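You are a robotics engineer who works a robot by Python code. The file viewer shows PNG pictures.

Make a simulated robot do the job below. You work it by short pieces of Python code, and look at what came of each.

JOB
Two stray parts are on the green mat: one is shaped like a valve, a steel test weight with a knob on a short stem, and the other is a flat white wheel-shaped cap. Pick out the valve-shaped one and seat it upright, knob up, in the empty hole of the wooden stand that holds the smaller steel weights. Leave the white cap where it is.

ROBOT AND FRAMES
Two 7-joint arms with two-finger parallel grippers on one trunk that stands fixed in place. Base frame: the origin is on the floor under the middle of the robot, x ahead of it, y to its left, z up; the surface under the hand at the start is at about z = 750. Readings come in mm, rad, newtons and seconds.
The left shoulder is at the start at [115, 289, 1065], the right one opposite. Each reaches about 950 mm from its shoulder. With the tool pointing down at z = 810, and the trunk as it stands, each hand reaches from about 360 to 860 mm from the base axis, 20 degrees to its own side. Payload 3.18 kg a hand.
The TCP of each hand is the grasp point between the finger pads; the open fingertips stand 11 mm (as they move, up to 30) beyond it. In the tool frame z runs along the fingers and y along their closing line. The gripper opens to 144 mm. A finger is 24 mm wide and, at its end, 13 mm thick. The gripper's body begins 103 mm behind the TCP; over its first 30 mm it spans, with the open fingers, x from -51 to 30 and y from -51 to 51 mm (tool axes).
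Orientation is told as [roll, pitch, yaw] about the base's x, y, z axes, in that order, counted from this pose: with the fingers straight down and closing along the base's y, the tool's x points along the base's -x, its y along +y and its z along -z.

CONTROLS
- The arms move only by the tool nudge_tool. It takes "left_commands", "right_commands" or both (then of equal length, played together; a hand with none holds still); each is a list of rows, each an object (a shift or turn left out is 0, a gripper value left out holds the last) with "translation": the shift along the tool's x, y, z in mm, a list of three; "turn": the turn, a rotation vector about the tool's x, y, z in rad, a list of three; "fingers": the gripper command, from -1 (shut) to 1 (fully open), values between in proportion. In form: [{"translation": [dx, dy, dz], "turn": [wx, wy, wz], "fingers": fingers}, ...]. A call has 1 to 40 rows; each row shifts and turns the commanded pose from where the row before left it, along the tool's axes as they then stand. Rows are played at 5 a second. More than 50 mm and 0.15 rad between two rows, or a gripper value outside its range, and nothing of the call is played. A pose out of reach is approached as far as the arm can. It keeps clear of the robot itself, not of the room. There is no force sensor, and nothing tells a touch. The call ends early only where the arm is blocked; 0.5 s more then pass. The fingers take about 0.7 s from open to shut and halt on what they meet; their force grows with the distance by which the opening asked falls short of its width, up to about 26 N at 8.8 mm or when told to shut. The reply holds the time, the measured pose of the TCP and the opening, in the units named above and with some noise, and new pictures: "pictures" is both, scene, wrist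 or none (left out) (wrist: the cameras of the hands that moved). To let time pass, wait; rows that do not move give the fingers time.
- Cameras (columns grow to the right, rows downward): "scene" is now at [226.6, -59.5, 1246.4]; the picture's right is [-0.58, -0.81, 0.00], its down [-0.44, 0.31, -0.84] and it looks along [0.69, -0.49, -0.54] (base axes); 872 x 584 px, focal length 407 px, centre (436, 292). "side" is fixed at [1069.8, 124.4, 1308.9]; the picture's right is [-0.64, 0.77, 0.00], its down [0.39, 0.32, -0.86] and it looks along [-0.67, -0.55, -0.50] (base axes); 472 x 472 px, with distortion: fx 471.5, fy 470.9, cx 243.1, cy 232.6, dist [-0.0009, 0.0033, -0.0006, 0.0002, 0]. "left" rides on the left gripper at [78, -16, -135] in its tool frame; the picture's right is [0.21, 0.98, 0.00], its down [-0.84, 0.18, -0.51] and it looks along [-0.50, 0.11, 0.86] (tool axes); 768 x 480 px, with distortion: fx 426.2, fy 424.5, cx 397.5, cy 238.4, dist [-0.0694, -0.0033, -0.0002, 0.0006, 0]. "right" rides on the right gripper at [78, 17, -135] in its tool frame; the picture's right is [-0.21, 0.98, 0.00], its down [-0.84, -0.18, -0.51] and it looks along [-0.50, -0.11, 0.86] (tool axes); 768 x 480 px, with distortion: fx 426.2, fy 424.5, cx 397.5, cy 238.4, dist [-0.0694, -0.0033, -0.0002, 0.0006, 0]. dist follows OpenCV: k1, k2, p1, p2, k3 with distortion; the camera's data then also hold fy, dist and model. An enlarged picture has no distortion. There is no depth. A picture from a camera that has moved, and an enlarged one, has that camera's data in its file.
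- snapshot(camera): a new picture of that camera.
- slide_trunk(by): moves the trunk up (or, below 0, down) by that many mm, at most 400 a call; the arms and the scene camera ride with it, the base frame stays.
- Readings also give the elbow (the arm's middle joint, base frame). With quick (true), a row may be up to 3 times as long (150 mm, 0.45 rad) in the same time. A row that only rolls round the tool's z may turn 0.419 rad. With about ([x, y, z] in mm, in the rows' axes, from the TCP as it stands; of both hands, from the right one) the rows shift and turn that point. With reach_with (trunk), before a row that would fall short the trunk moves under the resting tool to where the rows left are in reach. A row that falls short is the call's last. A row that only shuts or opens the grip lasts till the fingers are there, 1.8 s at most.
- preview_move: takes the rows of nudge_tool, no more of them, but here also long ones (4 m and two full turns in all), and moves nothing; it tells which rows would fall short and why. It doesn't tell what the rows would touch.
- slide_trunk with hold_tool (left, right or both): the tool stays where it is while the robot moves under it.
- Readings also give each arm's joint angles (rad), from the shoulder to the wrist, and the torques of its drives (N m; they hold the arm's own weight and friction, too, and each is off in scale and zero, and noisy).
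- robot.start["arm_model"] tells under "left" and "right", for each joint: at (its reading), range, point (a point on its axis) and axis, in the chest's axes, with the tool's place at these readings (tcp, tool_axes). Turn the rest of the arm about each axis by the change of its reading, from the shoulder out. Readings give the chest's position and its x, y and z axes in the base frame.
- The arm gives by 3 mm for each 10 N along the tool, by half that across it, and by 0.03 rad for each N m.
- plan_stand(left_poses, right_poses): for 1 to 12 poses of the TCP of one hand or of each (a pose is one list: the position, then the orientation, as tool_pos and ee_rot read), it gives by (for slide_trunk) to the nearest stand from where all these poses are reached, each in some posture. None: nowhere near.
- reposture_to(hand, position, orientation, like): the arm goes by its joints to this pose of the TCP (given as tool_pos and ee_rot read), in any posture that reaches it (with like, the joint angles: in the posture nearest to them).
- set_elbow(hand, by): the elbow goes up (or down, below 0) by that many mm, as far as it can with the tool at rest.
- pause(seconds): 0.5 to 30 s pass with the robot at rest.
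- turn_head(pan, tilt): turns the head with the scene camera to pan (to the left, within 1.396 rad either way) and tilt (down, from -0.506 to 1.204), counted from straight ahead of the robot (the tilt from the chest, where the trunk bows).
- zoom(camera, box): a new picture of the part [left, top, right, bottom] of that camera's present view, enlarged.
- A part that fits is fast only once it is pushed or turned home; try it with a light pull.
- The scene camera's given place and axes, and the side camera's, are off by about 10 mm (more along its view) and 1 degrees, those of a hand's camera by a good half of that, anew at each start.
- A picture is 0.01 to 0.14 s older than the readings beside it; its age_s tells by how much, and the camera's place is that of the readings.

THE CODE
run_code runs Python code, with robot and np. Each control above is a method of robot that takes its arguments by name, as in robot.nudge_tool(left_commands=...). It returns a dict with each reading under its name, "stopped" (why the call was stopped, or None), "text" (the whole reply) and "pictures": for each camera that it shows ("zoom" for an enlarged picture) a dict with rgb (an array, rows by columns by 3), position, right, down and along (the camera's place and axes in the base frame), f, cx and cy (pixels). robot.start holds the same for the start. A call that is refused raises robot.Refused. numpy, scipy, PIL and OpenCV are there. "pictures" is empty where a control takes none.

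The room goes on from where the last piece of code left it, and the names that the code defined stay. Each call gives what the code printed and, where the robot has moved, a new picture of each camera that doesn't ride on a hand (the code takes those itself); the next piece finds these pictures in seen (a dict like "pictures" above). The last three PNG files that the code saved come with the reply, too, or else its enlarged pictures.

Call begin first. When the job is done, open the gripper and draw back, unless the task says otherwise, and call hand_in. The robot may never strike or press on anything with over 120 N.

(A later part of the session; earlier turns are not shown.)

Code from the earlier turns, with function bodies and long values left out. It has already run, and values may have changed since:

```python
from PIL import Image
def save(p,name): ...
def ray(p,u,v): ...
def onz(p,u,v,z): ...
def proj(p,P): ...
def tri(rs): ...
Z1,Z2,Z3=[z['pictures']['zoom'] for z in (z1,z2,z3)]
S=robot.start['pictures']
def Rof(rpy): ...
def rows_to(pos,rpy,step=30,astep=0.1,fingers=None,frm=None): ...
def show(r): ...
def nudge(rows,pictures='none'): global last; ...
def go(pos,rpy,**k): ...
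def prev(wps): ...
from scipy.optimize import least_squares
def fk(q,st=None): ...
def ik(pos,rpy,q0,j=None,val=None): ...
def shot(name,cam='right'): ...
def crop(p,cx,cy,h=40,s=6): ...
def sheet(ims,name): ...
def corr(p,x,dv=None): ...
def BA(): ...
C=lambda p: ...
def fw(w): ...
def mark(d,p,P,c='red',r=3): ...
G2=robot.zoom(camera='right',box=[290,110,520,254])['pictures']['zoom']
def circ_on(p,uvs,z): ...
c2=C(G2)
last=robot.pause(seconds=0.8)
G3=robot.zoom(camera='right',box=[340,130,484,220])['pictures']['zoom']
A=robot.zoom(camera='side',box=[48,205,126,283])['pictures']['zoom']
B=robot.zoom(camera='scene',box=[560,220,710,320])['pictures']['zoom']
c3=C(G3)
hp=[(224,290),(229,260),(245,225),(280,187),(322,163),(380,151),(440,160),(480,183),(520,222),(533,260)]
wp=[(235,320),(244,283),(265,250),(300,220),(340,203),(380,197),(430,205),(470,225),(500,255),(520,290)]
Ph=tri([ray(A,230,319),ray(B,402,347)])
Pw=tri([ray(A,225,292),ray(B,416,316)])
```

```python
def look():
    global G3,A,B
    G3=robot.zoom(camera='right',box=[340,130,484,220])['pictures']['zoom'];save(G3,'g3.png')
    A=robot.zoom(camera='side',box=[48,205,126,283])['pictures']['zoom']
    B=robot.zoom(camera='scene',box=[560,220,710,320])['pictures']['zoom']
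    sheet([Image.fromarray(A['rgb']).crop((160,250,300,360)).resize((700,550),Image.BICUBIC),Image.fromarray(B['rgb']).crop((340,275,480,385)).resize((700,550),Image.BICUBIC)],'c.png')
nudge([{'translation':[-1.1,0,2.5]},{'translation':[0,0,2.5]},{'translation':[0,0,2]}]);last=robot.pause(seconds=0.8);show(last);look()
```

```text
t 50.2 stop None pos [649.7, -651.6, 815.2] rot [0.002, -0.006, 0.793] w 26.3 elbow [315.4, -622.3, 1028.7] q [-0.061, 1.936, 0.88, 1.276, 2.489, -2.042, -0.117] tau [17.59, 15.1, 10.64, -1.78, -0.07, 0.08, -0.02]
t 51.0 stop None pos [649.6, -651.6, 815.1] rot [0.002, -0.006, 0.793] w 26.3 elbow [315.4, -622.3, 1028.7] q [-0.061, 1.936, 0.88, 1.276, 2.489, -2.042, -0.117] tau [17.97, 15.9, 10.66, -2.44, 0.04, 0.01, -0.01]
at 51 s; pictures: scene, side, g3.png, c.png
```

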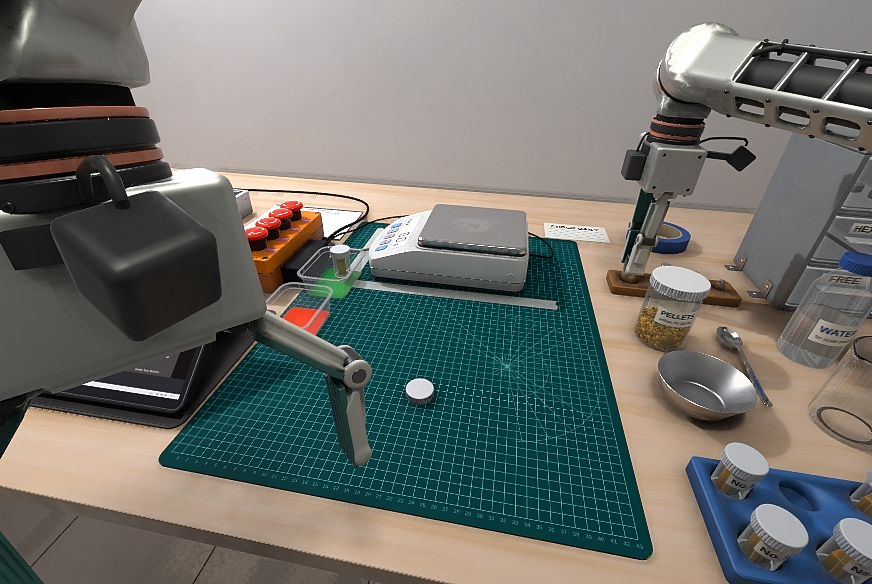

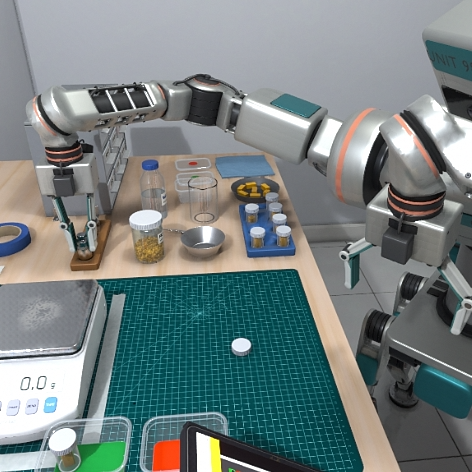

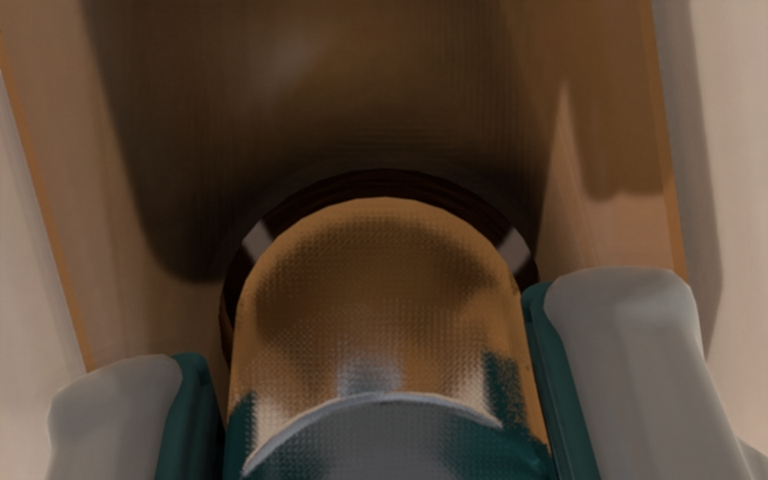

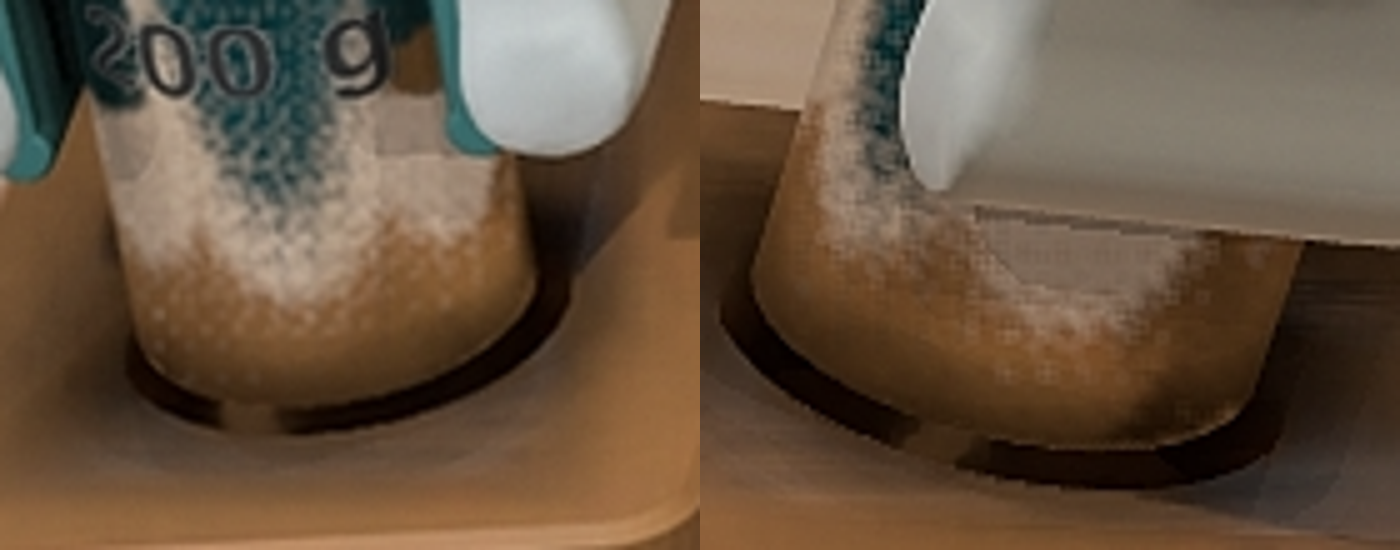

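```python
nudge([{'translation':[0,0,2]}]*3);last=robot.pause(seconds=0.6);show(last)
nudge([{'translation':[0,0,1.5]}]*2);last=robot.pause(seconds=0.6);show(last)
look();Aprev=A
```

```text
t 52.0 stop None pos [650.3, -653.0, 809.9] rot [0.002, -0.006, 0.793] w 26.3 elbow [315.2, -618.1, 1023.7] q [-0.07, 1.932, 0.878, 1.279, 2.478, -2.026, -0.124] tau [17.63, 14.96, 10.94, -1.9, -0.09, 0.12, -0.05]
t 52.6 stop None pos [650.3, -653.0, 810.0] rot [0.002, -0.006, 0.793] w 26.3 elbow [315.2, -618.1, 1023.7] q [-0.07, 1.932, 0.88, 1.279, 2.478, -2.026, -0.124] tau [18.19, 15.58, 10.54, -2.28, 0.03, -0.02, -0.05]
t 53.6 stop None pos [648.8, -653.3, 807.1] rot [0.002, -0.006, 0.793] w 26.3 elbow [315.1, -621.8, 1024.1] q [-0.072, 1.929, 0.878, 1.285, 2.471, -2.018, -0.127] tau [17.57, 15.0, 10.32, -2.57, -0.01, 0.14, -0.11]
t 54.2 stop None pos [648.8, -653.4, 807.2] rot [0.002, -0.006, 0.793] w 26.3 elbow [315.1, -621.8, 1024.1] q [-0.072, 1.929, 0.878, 1.285, 2.471, -2.018, -0.127] tau [18.21, 15.72, 10.82, -1.94, 0.0, 0.02, 0.0]
at 54 s; pictures: scene, side, g3.png, c.png
```

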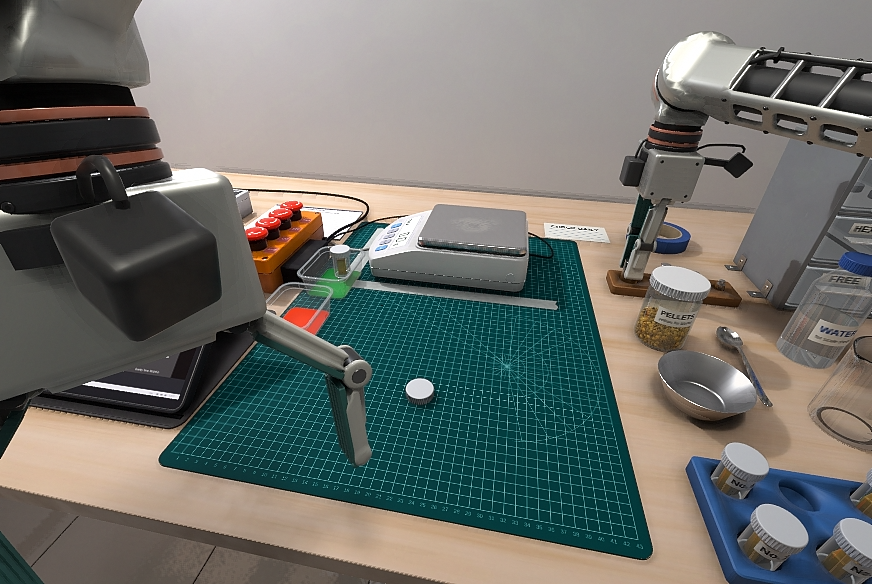

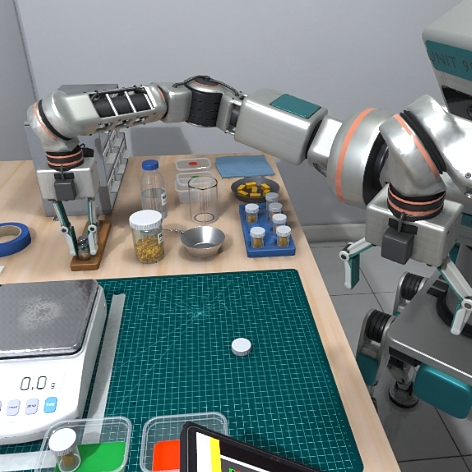

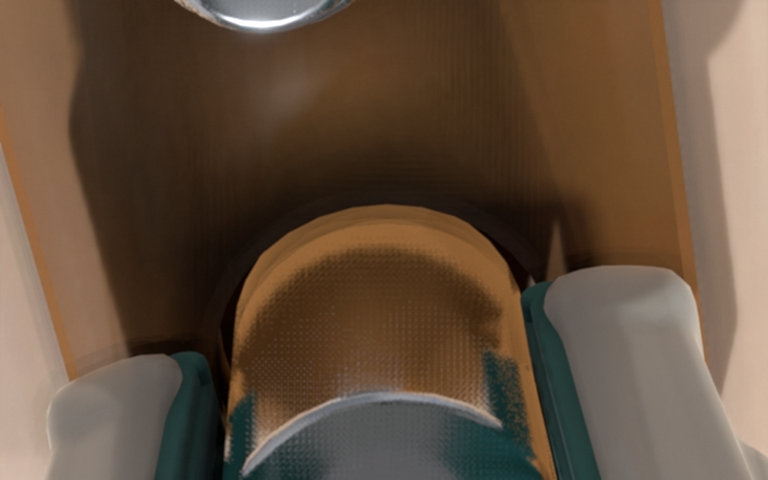

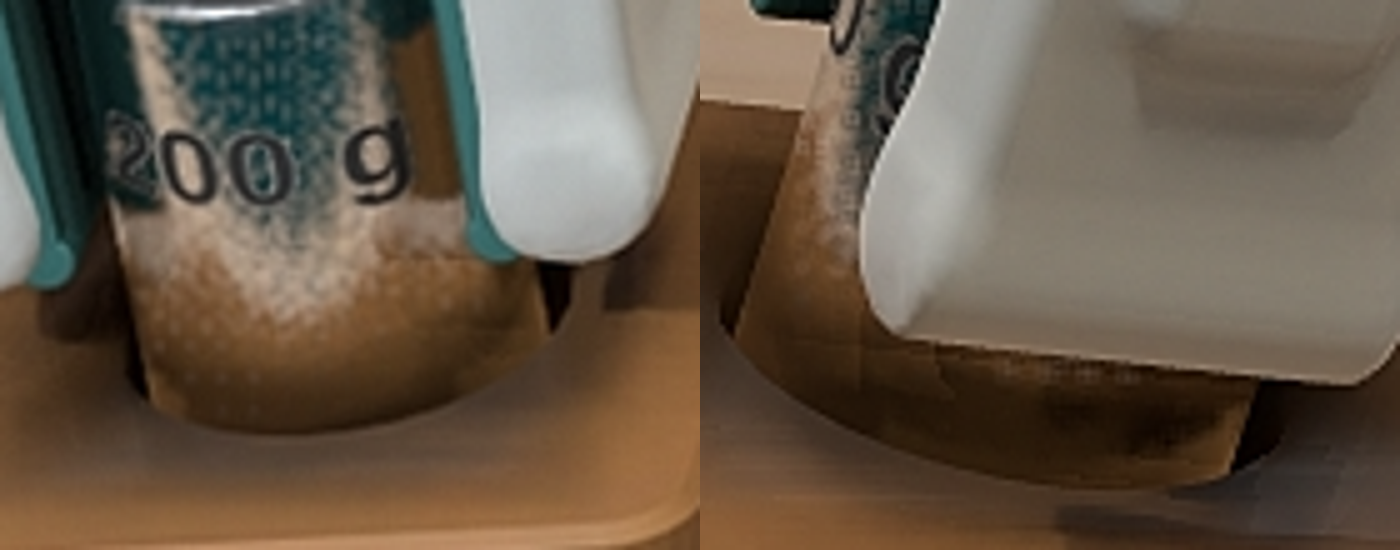

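```python
for i in range(5):
    nudge([{'translation':[0,0,1.5]}]);last=robot.pause(seconds=0.6);show(last)
    tau=last['right_joint torques']
    if tau[0]+tau[1]+tau[2]<41.5: break
look()
```

```text
t 54.7 stop None pos [649.6, -653.1, 806.4] rot [0.002, -0.006, 0.793] w 26.3 elbow [313.6, -621.5, 1025.5] q [-0.075, 1.929, 0.876, 1.286, 2.47, -2.012, -0.129] tau [17.63, 15.01, 10.72, -2.01, -0.08, 0.09, -0.03]
t 55.3 stop None pos [649.5, -653.1, 806.4] rot [0.002, -0.006, 0.793] w 26.3 elbow [313.6, -621.5, 1025.5] q [-0.075, 1.927, 0.876, 1.286, 2.468, -2.012, -0.129] tau [17.77, 15.01, 10.91, -2.37, 0.02, -0.03, 0.0]
t 55.6 stop None pos [649.5, -653.1, 806.4] rot [0.002, -0.006, 0.793] w 26.3 elbow [313.6, -621.5, 1025.5] q [-0.075, 1.927, 0.876, 1.286, 2.468, -2.012, -0.129] tau [17.2, 15.03, 10.73, -2.28, -0.05, 0.1, -0.06]
t 56.2 stop None pos [649.5, -652.5, 805.8] rot [0.002, -0.004, 0.793] w 26.3 elbow [313.6, -621.5, 1025.5] q [-0.077, 1.929, 0.876, 1.285, 2.468, -2.011, -0.131] tau [16.54, 15.4, 9.88, -2.42, 0.09, -0.04, 0.01]
t 56.6 stop None pos [649.5, -652.4, 805.8] rot [0.002, -0.004, 0.793] w 26.3 elbow [313.6, -621.5, 1025.5] q [-0.077, 1.929, 0.876, 1.285, 2.468, -2.011, -0.131] tau [15.6, 15.34, 9.53, -1.69, 0.08, 0.21, -0.06]
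t 57.2 stop None pos [649.6, -652.4, 805.7] rot [0.002, -0.004, 0.793] w 26.3 elbow [314.6, -621.9, 1024.0] q [-0.079, 1.929, 0.876, 1.285, 2.468, -2.011, -0.131] tau [16.12, 14.3, 8.85, -2.02, 0.19, 0.05, 0.01]
at 57 s; pictures: scene, side, g3.png, c.png
```

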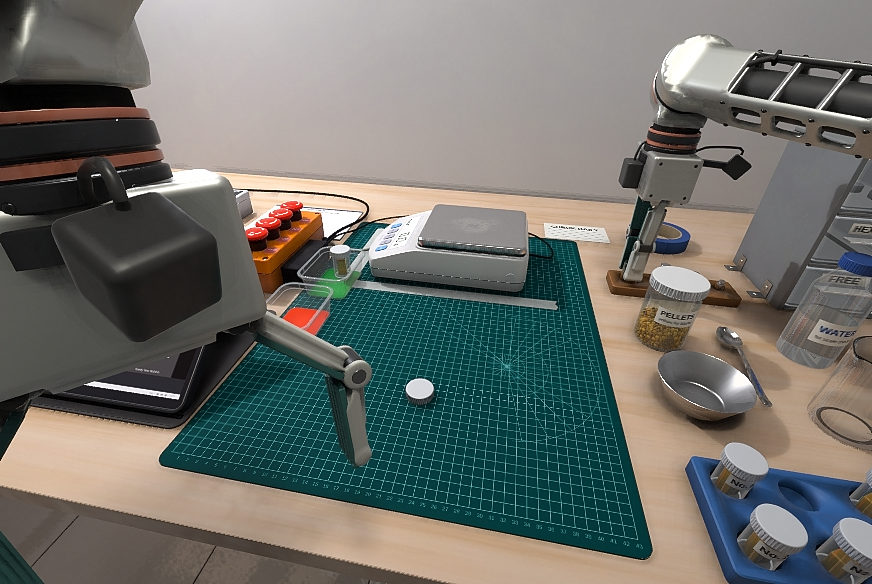

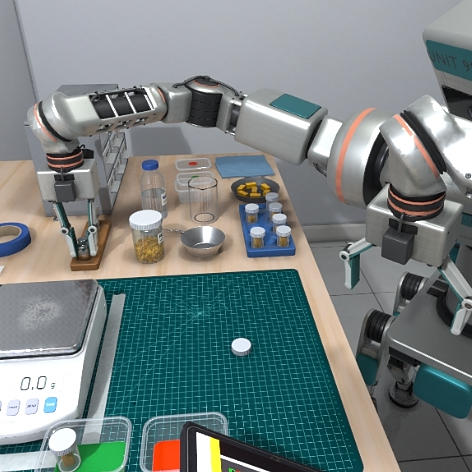

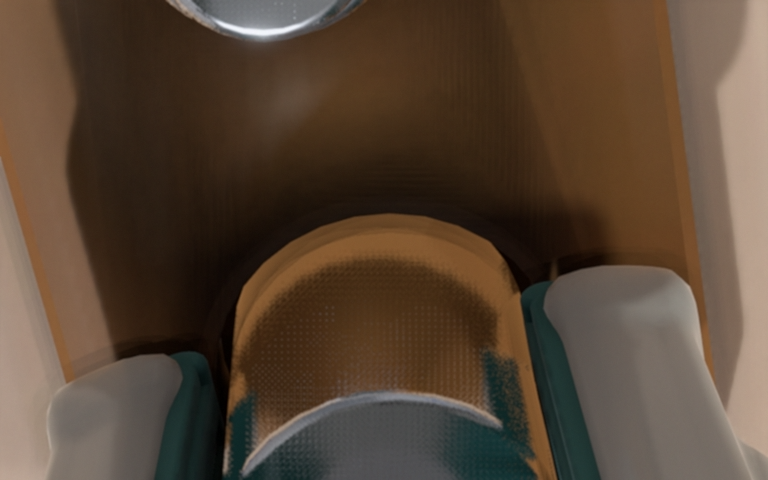

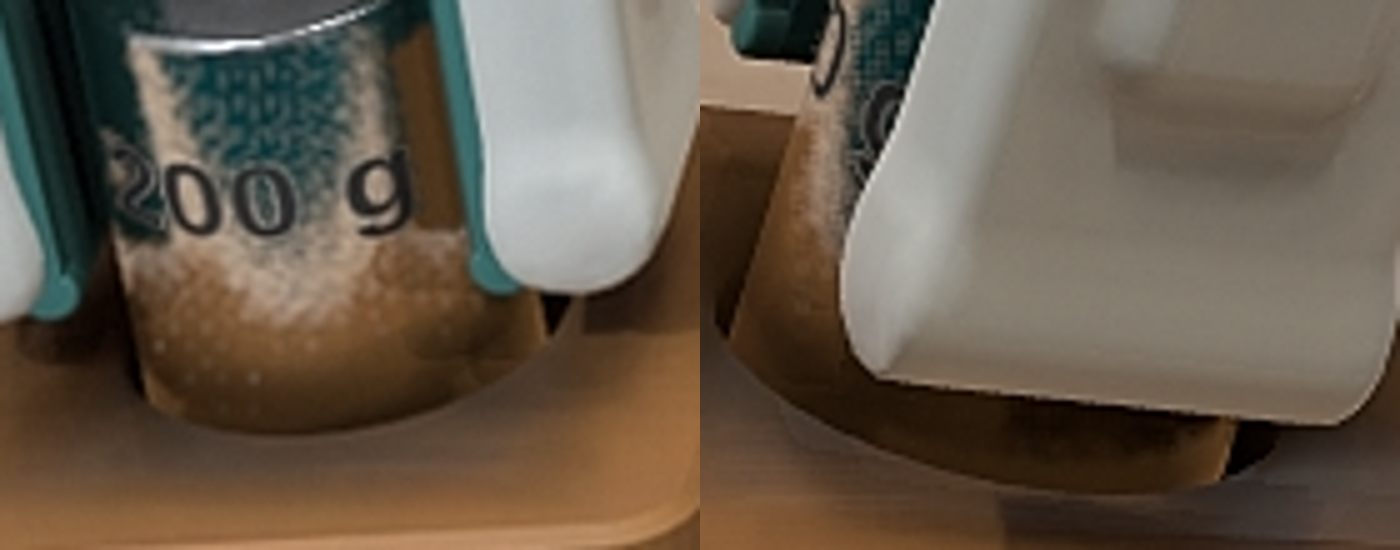

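```python
nudge([{'fingers':fw(22)},{'fingers':fw(28)},{'fingers':fw(36)},{'fingers':fw(46)},{'fingers':fw(56)},{}]);last=robot.pause(seconds=0.5);show(last)
nudge([{'translation':[0,0,-8]}]*3+[{'translation':[0,0,-15]}]*5);last=robot.pause(seconds=0.8);show(last)
G=robot.zoom(camera='right',box=[290,40,530,190])['pictures']['zoom'];save(G,'g.png')
A=robot.zoom(camera='side',box=[50,200,130,280])['pictures']['zoom'];save(A,'a.png')
B=robot.zoom(camera='scene',box=[580,220,750,334])['pictures']['zoom'];save(B,'b.png')
```

```text
t 59.1 stop None pos [648.9, -652.8, 802.8] rot [0.001, -0.001, 0.793] w 55.7 elbow [314.3, -624.9, 1023.7] q [-0.08, 1.929, 0.874, 1.286, 2.464, -2.005, -0.133] tau [16.87, 14.72, 9.85, -2.16, 0.0, 0.01, -0.03]
t 59.6 stop None pos [648.9, -652.8, 802.8] rot [0.001, -0.001, 0.793] w 55.7 elbow [314.3, -624.9, 1023.7] q [-0.08, 1.929, 0.874, 1.286, 2.464, -2.005, -0.133] tau [16.95, 15.01, 9.76, -1.98, 0.0, -0.03, -0.01]
t 61.8 stop None pos [648.5, -652.2, 902.3] rot [0.001, -0.002, 0.793] w 55.7 elbow [324.8, -604.6, 1071.7] q [-0.012, 2.03, 0.918, 1.136, 2.655, -2.269, -0.031] tau [16.58, 16.06, 8.22, -2.05, -0.07, 0.12, -0.04]
t 62.6 stop None pos [647.5, -652.7, 902.5] rot [0.001, -0.001, 0.793] w 55.7 elbow [327.3, -604.1, 1068.2] q [-0.012, 2.032, 0.916, 1.136, 2.655, -2.269, -0.031] tau [17.22, 15.67, 8.87, -2.52, -0.03, 0.13, -0.04]
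at 63 s; pictures: scene, side, g.png, a.png, b.png
```

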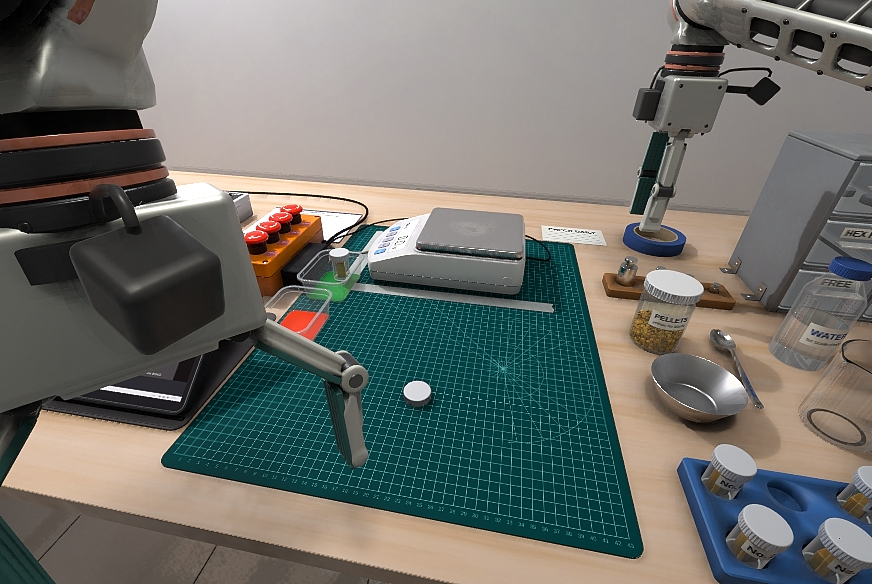

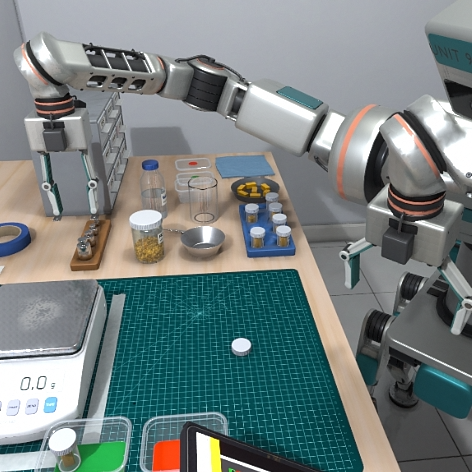

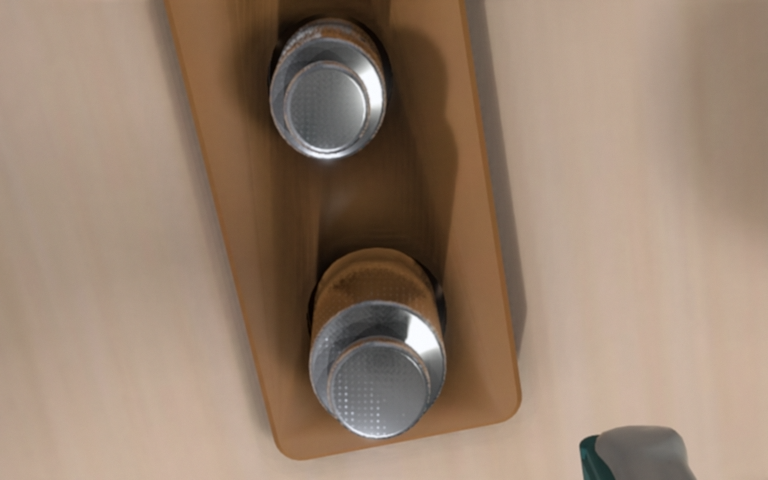

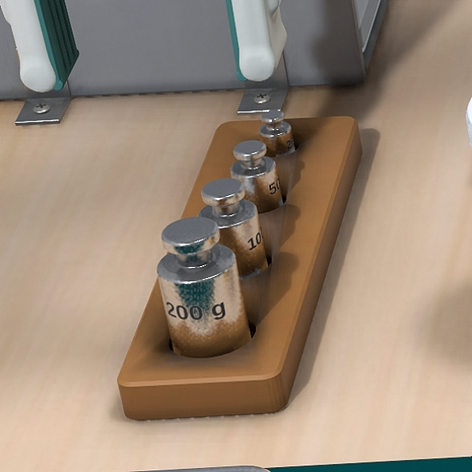

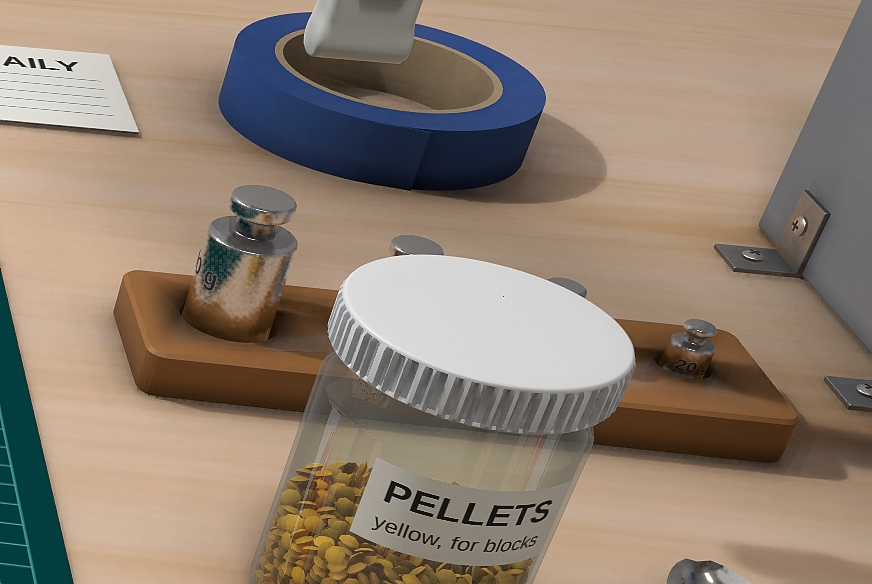

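```python
go([630,-500,940],[0,0,0],step=25)
nudge([{'fingers':1},{}])
last=robot.slide_trunk(by=110);print(last['text'])
last=robot.pause(seconds=2)
F=robot.snapshot(camera='side')['pictures']['side']
sheet([Image.fromarray(S['side']['rgb']).resize((708,708)),Image.fromarray(F['rgb']).resize((708,708))],'cmp.png')
A=robot.zoom(camera='side',box=[50,200,130,280])['pictures']['zoom']
sheet([Image.fromarray(Z1['rgb']),Image.fromarray(A['rgb'])],'a.png')
```

```text
t 64.7 stop None pos [631.1, -500.1, 939.7] rot [0.004, -0.002, -0.004] w 55.7 elbow [305.8, -579.8, 1135.4] q [0.281, 2.173, 0.649, 1.529, 2.81, -2.079, 1.025] tau [16.92, 14.06, 8.89, -4.09, -0.02, -0.03, -0.02]
t 66.3 stop None pos [630.9, -499.9, 939.6] rot [0.002, -0.004, -0.002] w 143.9 elbow [305.8, -579.8, 1135.4] q [0.283, 2.173, 0.649, 1.531, 2.808, -2.077, 1.023] tau [16.3, 14.56, 9.27, -4.39, 0.01, 0.02, 0.01]
time: 68.4
left_tool_pos: [520.4, -38.3, 993.6]
left_ee_rot: [0.001, 0.198, 0.001]
left_gripper_width: 144.1
left_joint angles: [2.288, 0.051, -1.607, 1.34, 2.866, -2.094, 2.033]
left_joint torques: [19.6, 4.19, 9.29, -6.79, 0.55, 0.36, 0.04]
left_elbow: [454.0, 275.7, 1202.7]
right_tool_pos: [631.3, -500.2, 1048.6]
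right_ee_rot: [0.001, -0.006, -0.001]
right_gripper_width: 143.9
right_joint angles: [-0.291, 2.377, 0.574, 1.253, 2.857, -1.929, 0.784]
right_joint torques: [20.5, 11.39, 7.71, -5.2, -0.06, 0.1, -0.02]
right_elbow: [296.2, -527.6, 1274.1]
trunk travel left (down, up): [-150.0, 219.0]
chest position: [95.9, 0.4, 1070.3]
chest axes: [[0.9487, 0.0, -0.3162], [0.0, 1.0, -0.0002], [0.3162, 0.0002, 0.9487]]
head pan, tilt: [-0.621, 0.565]
at 70 s; pictures: scene, side, cmp.png, a.png
```

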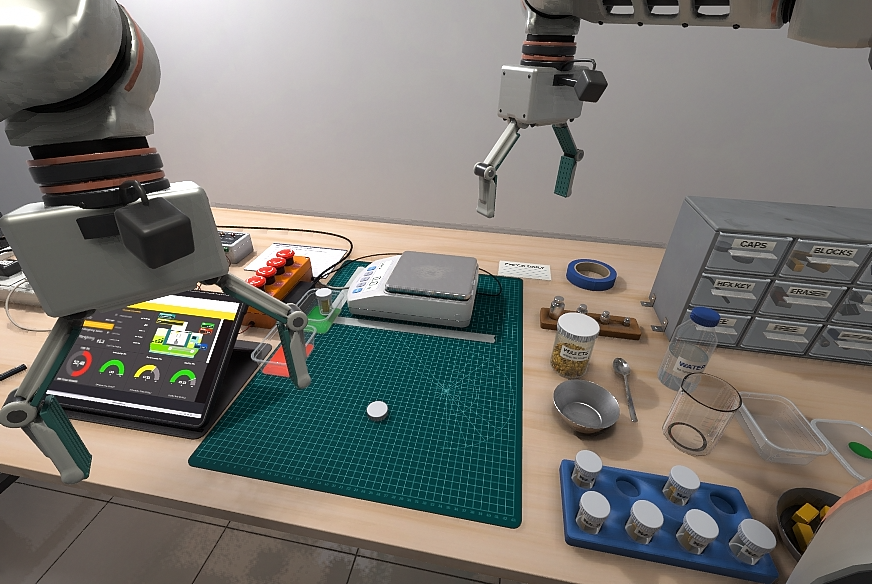

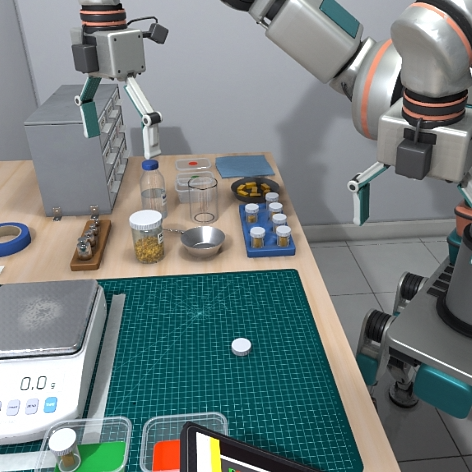

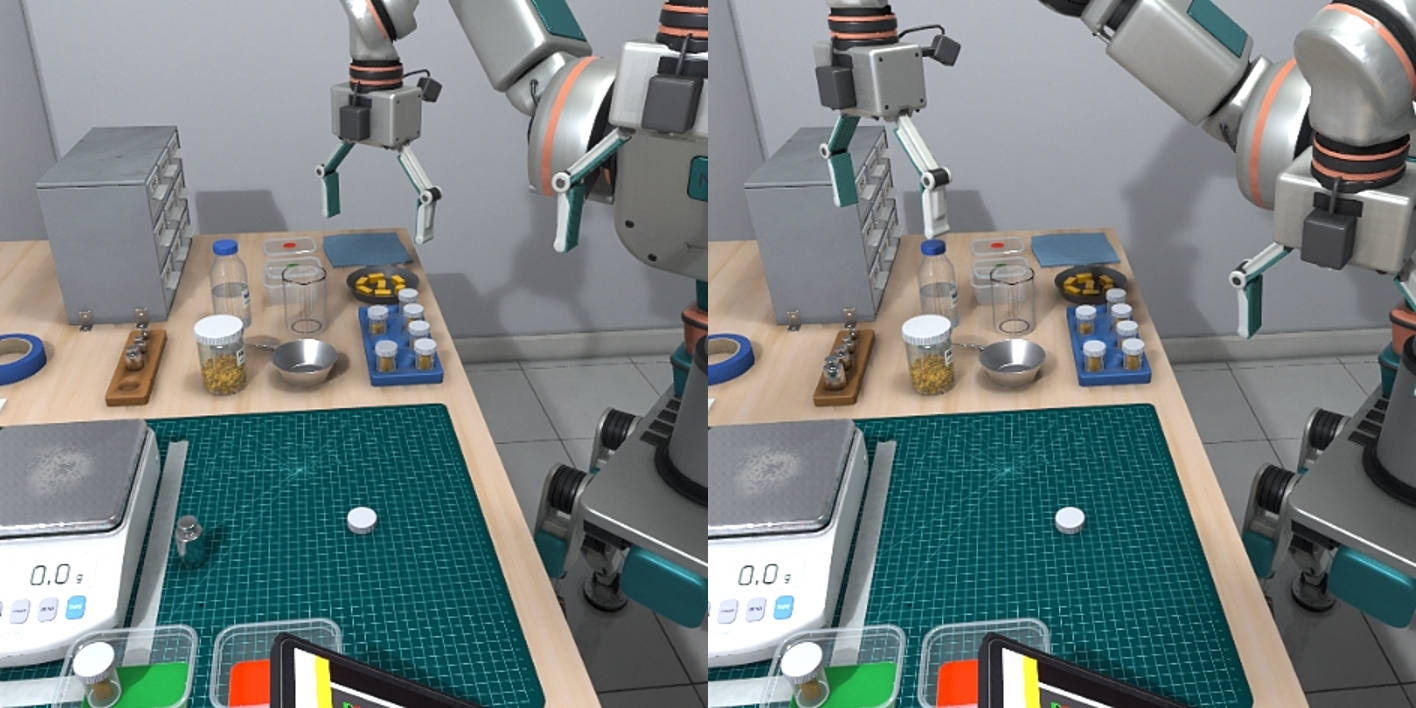

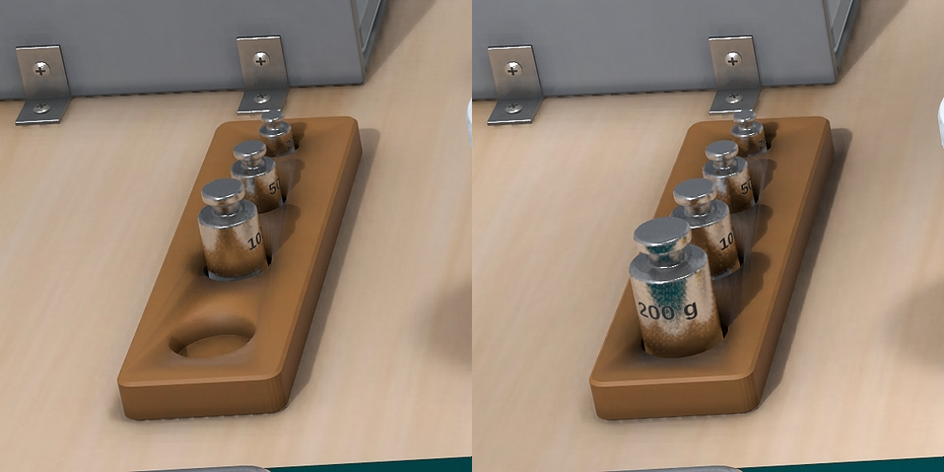

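Request:
hand_in()

```text
Handed in.
```

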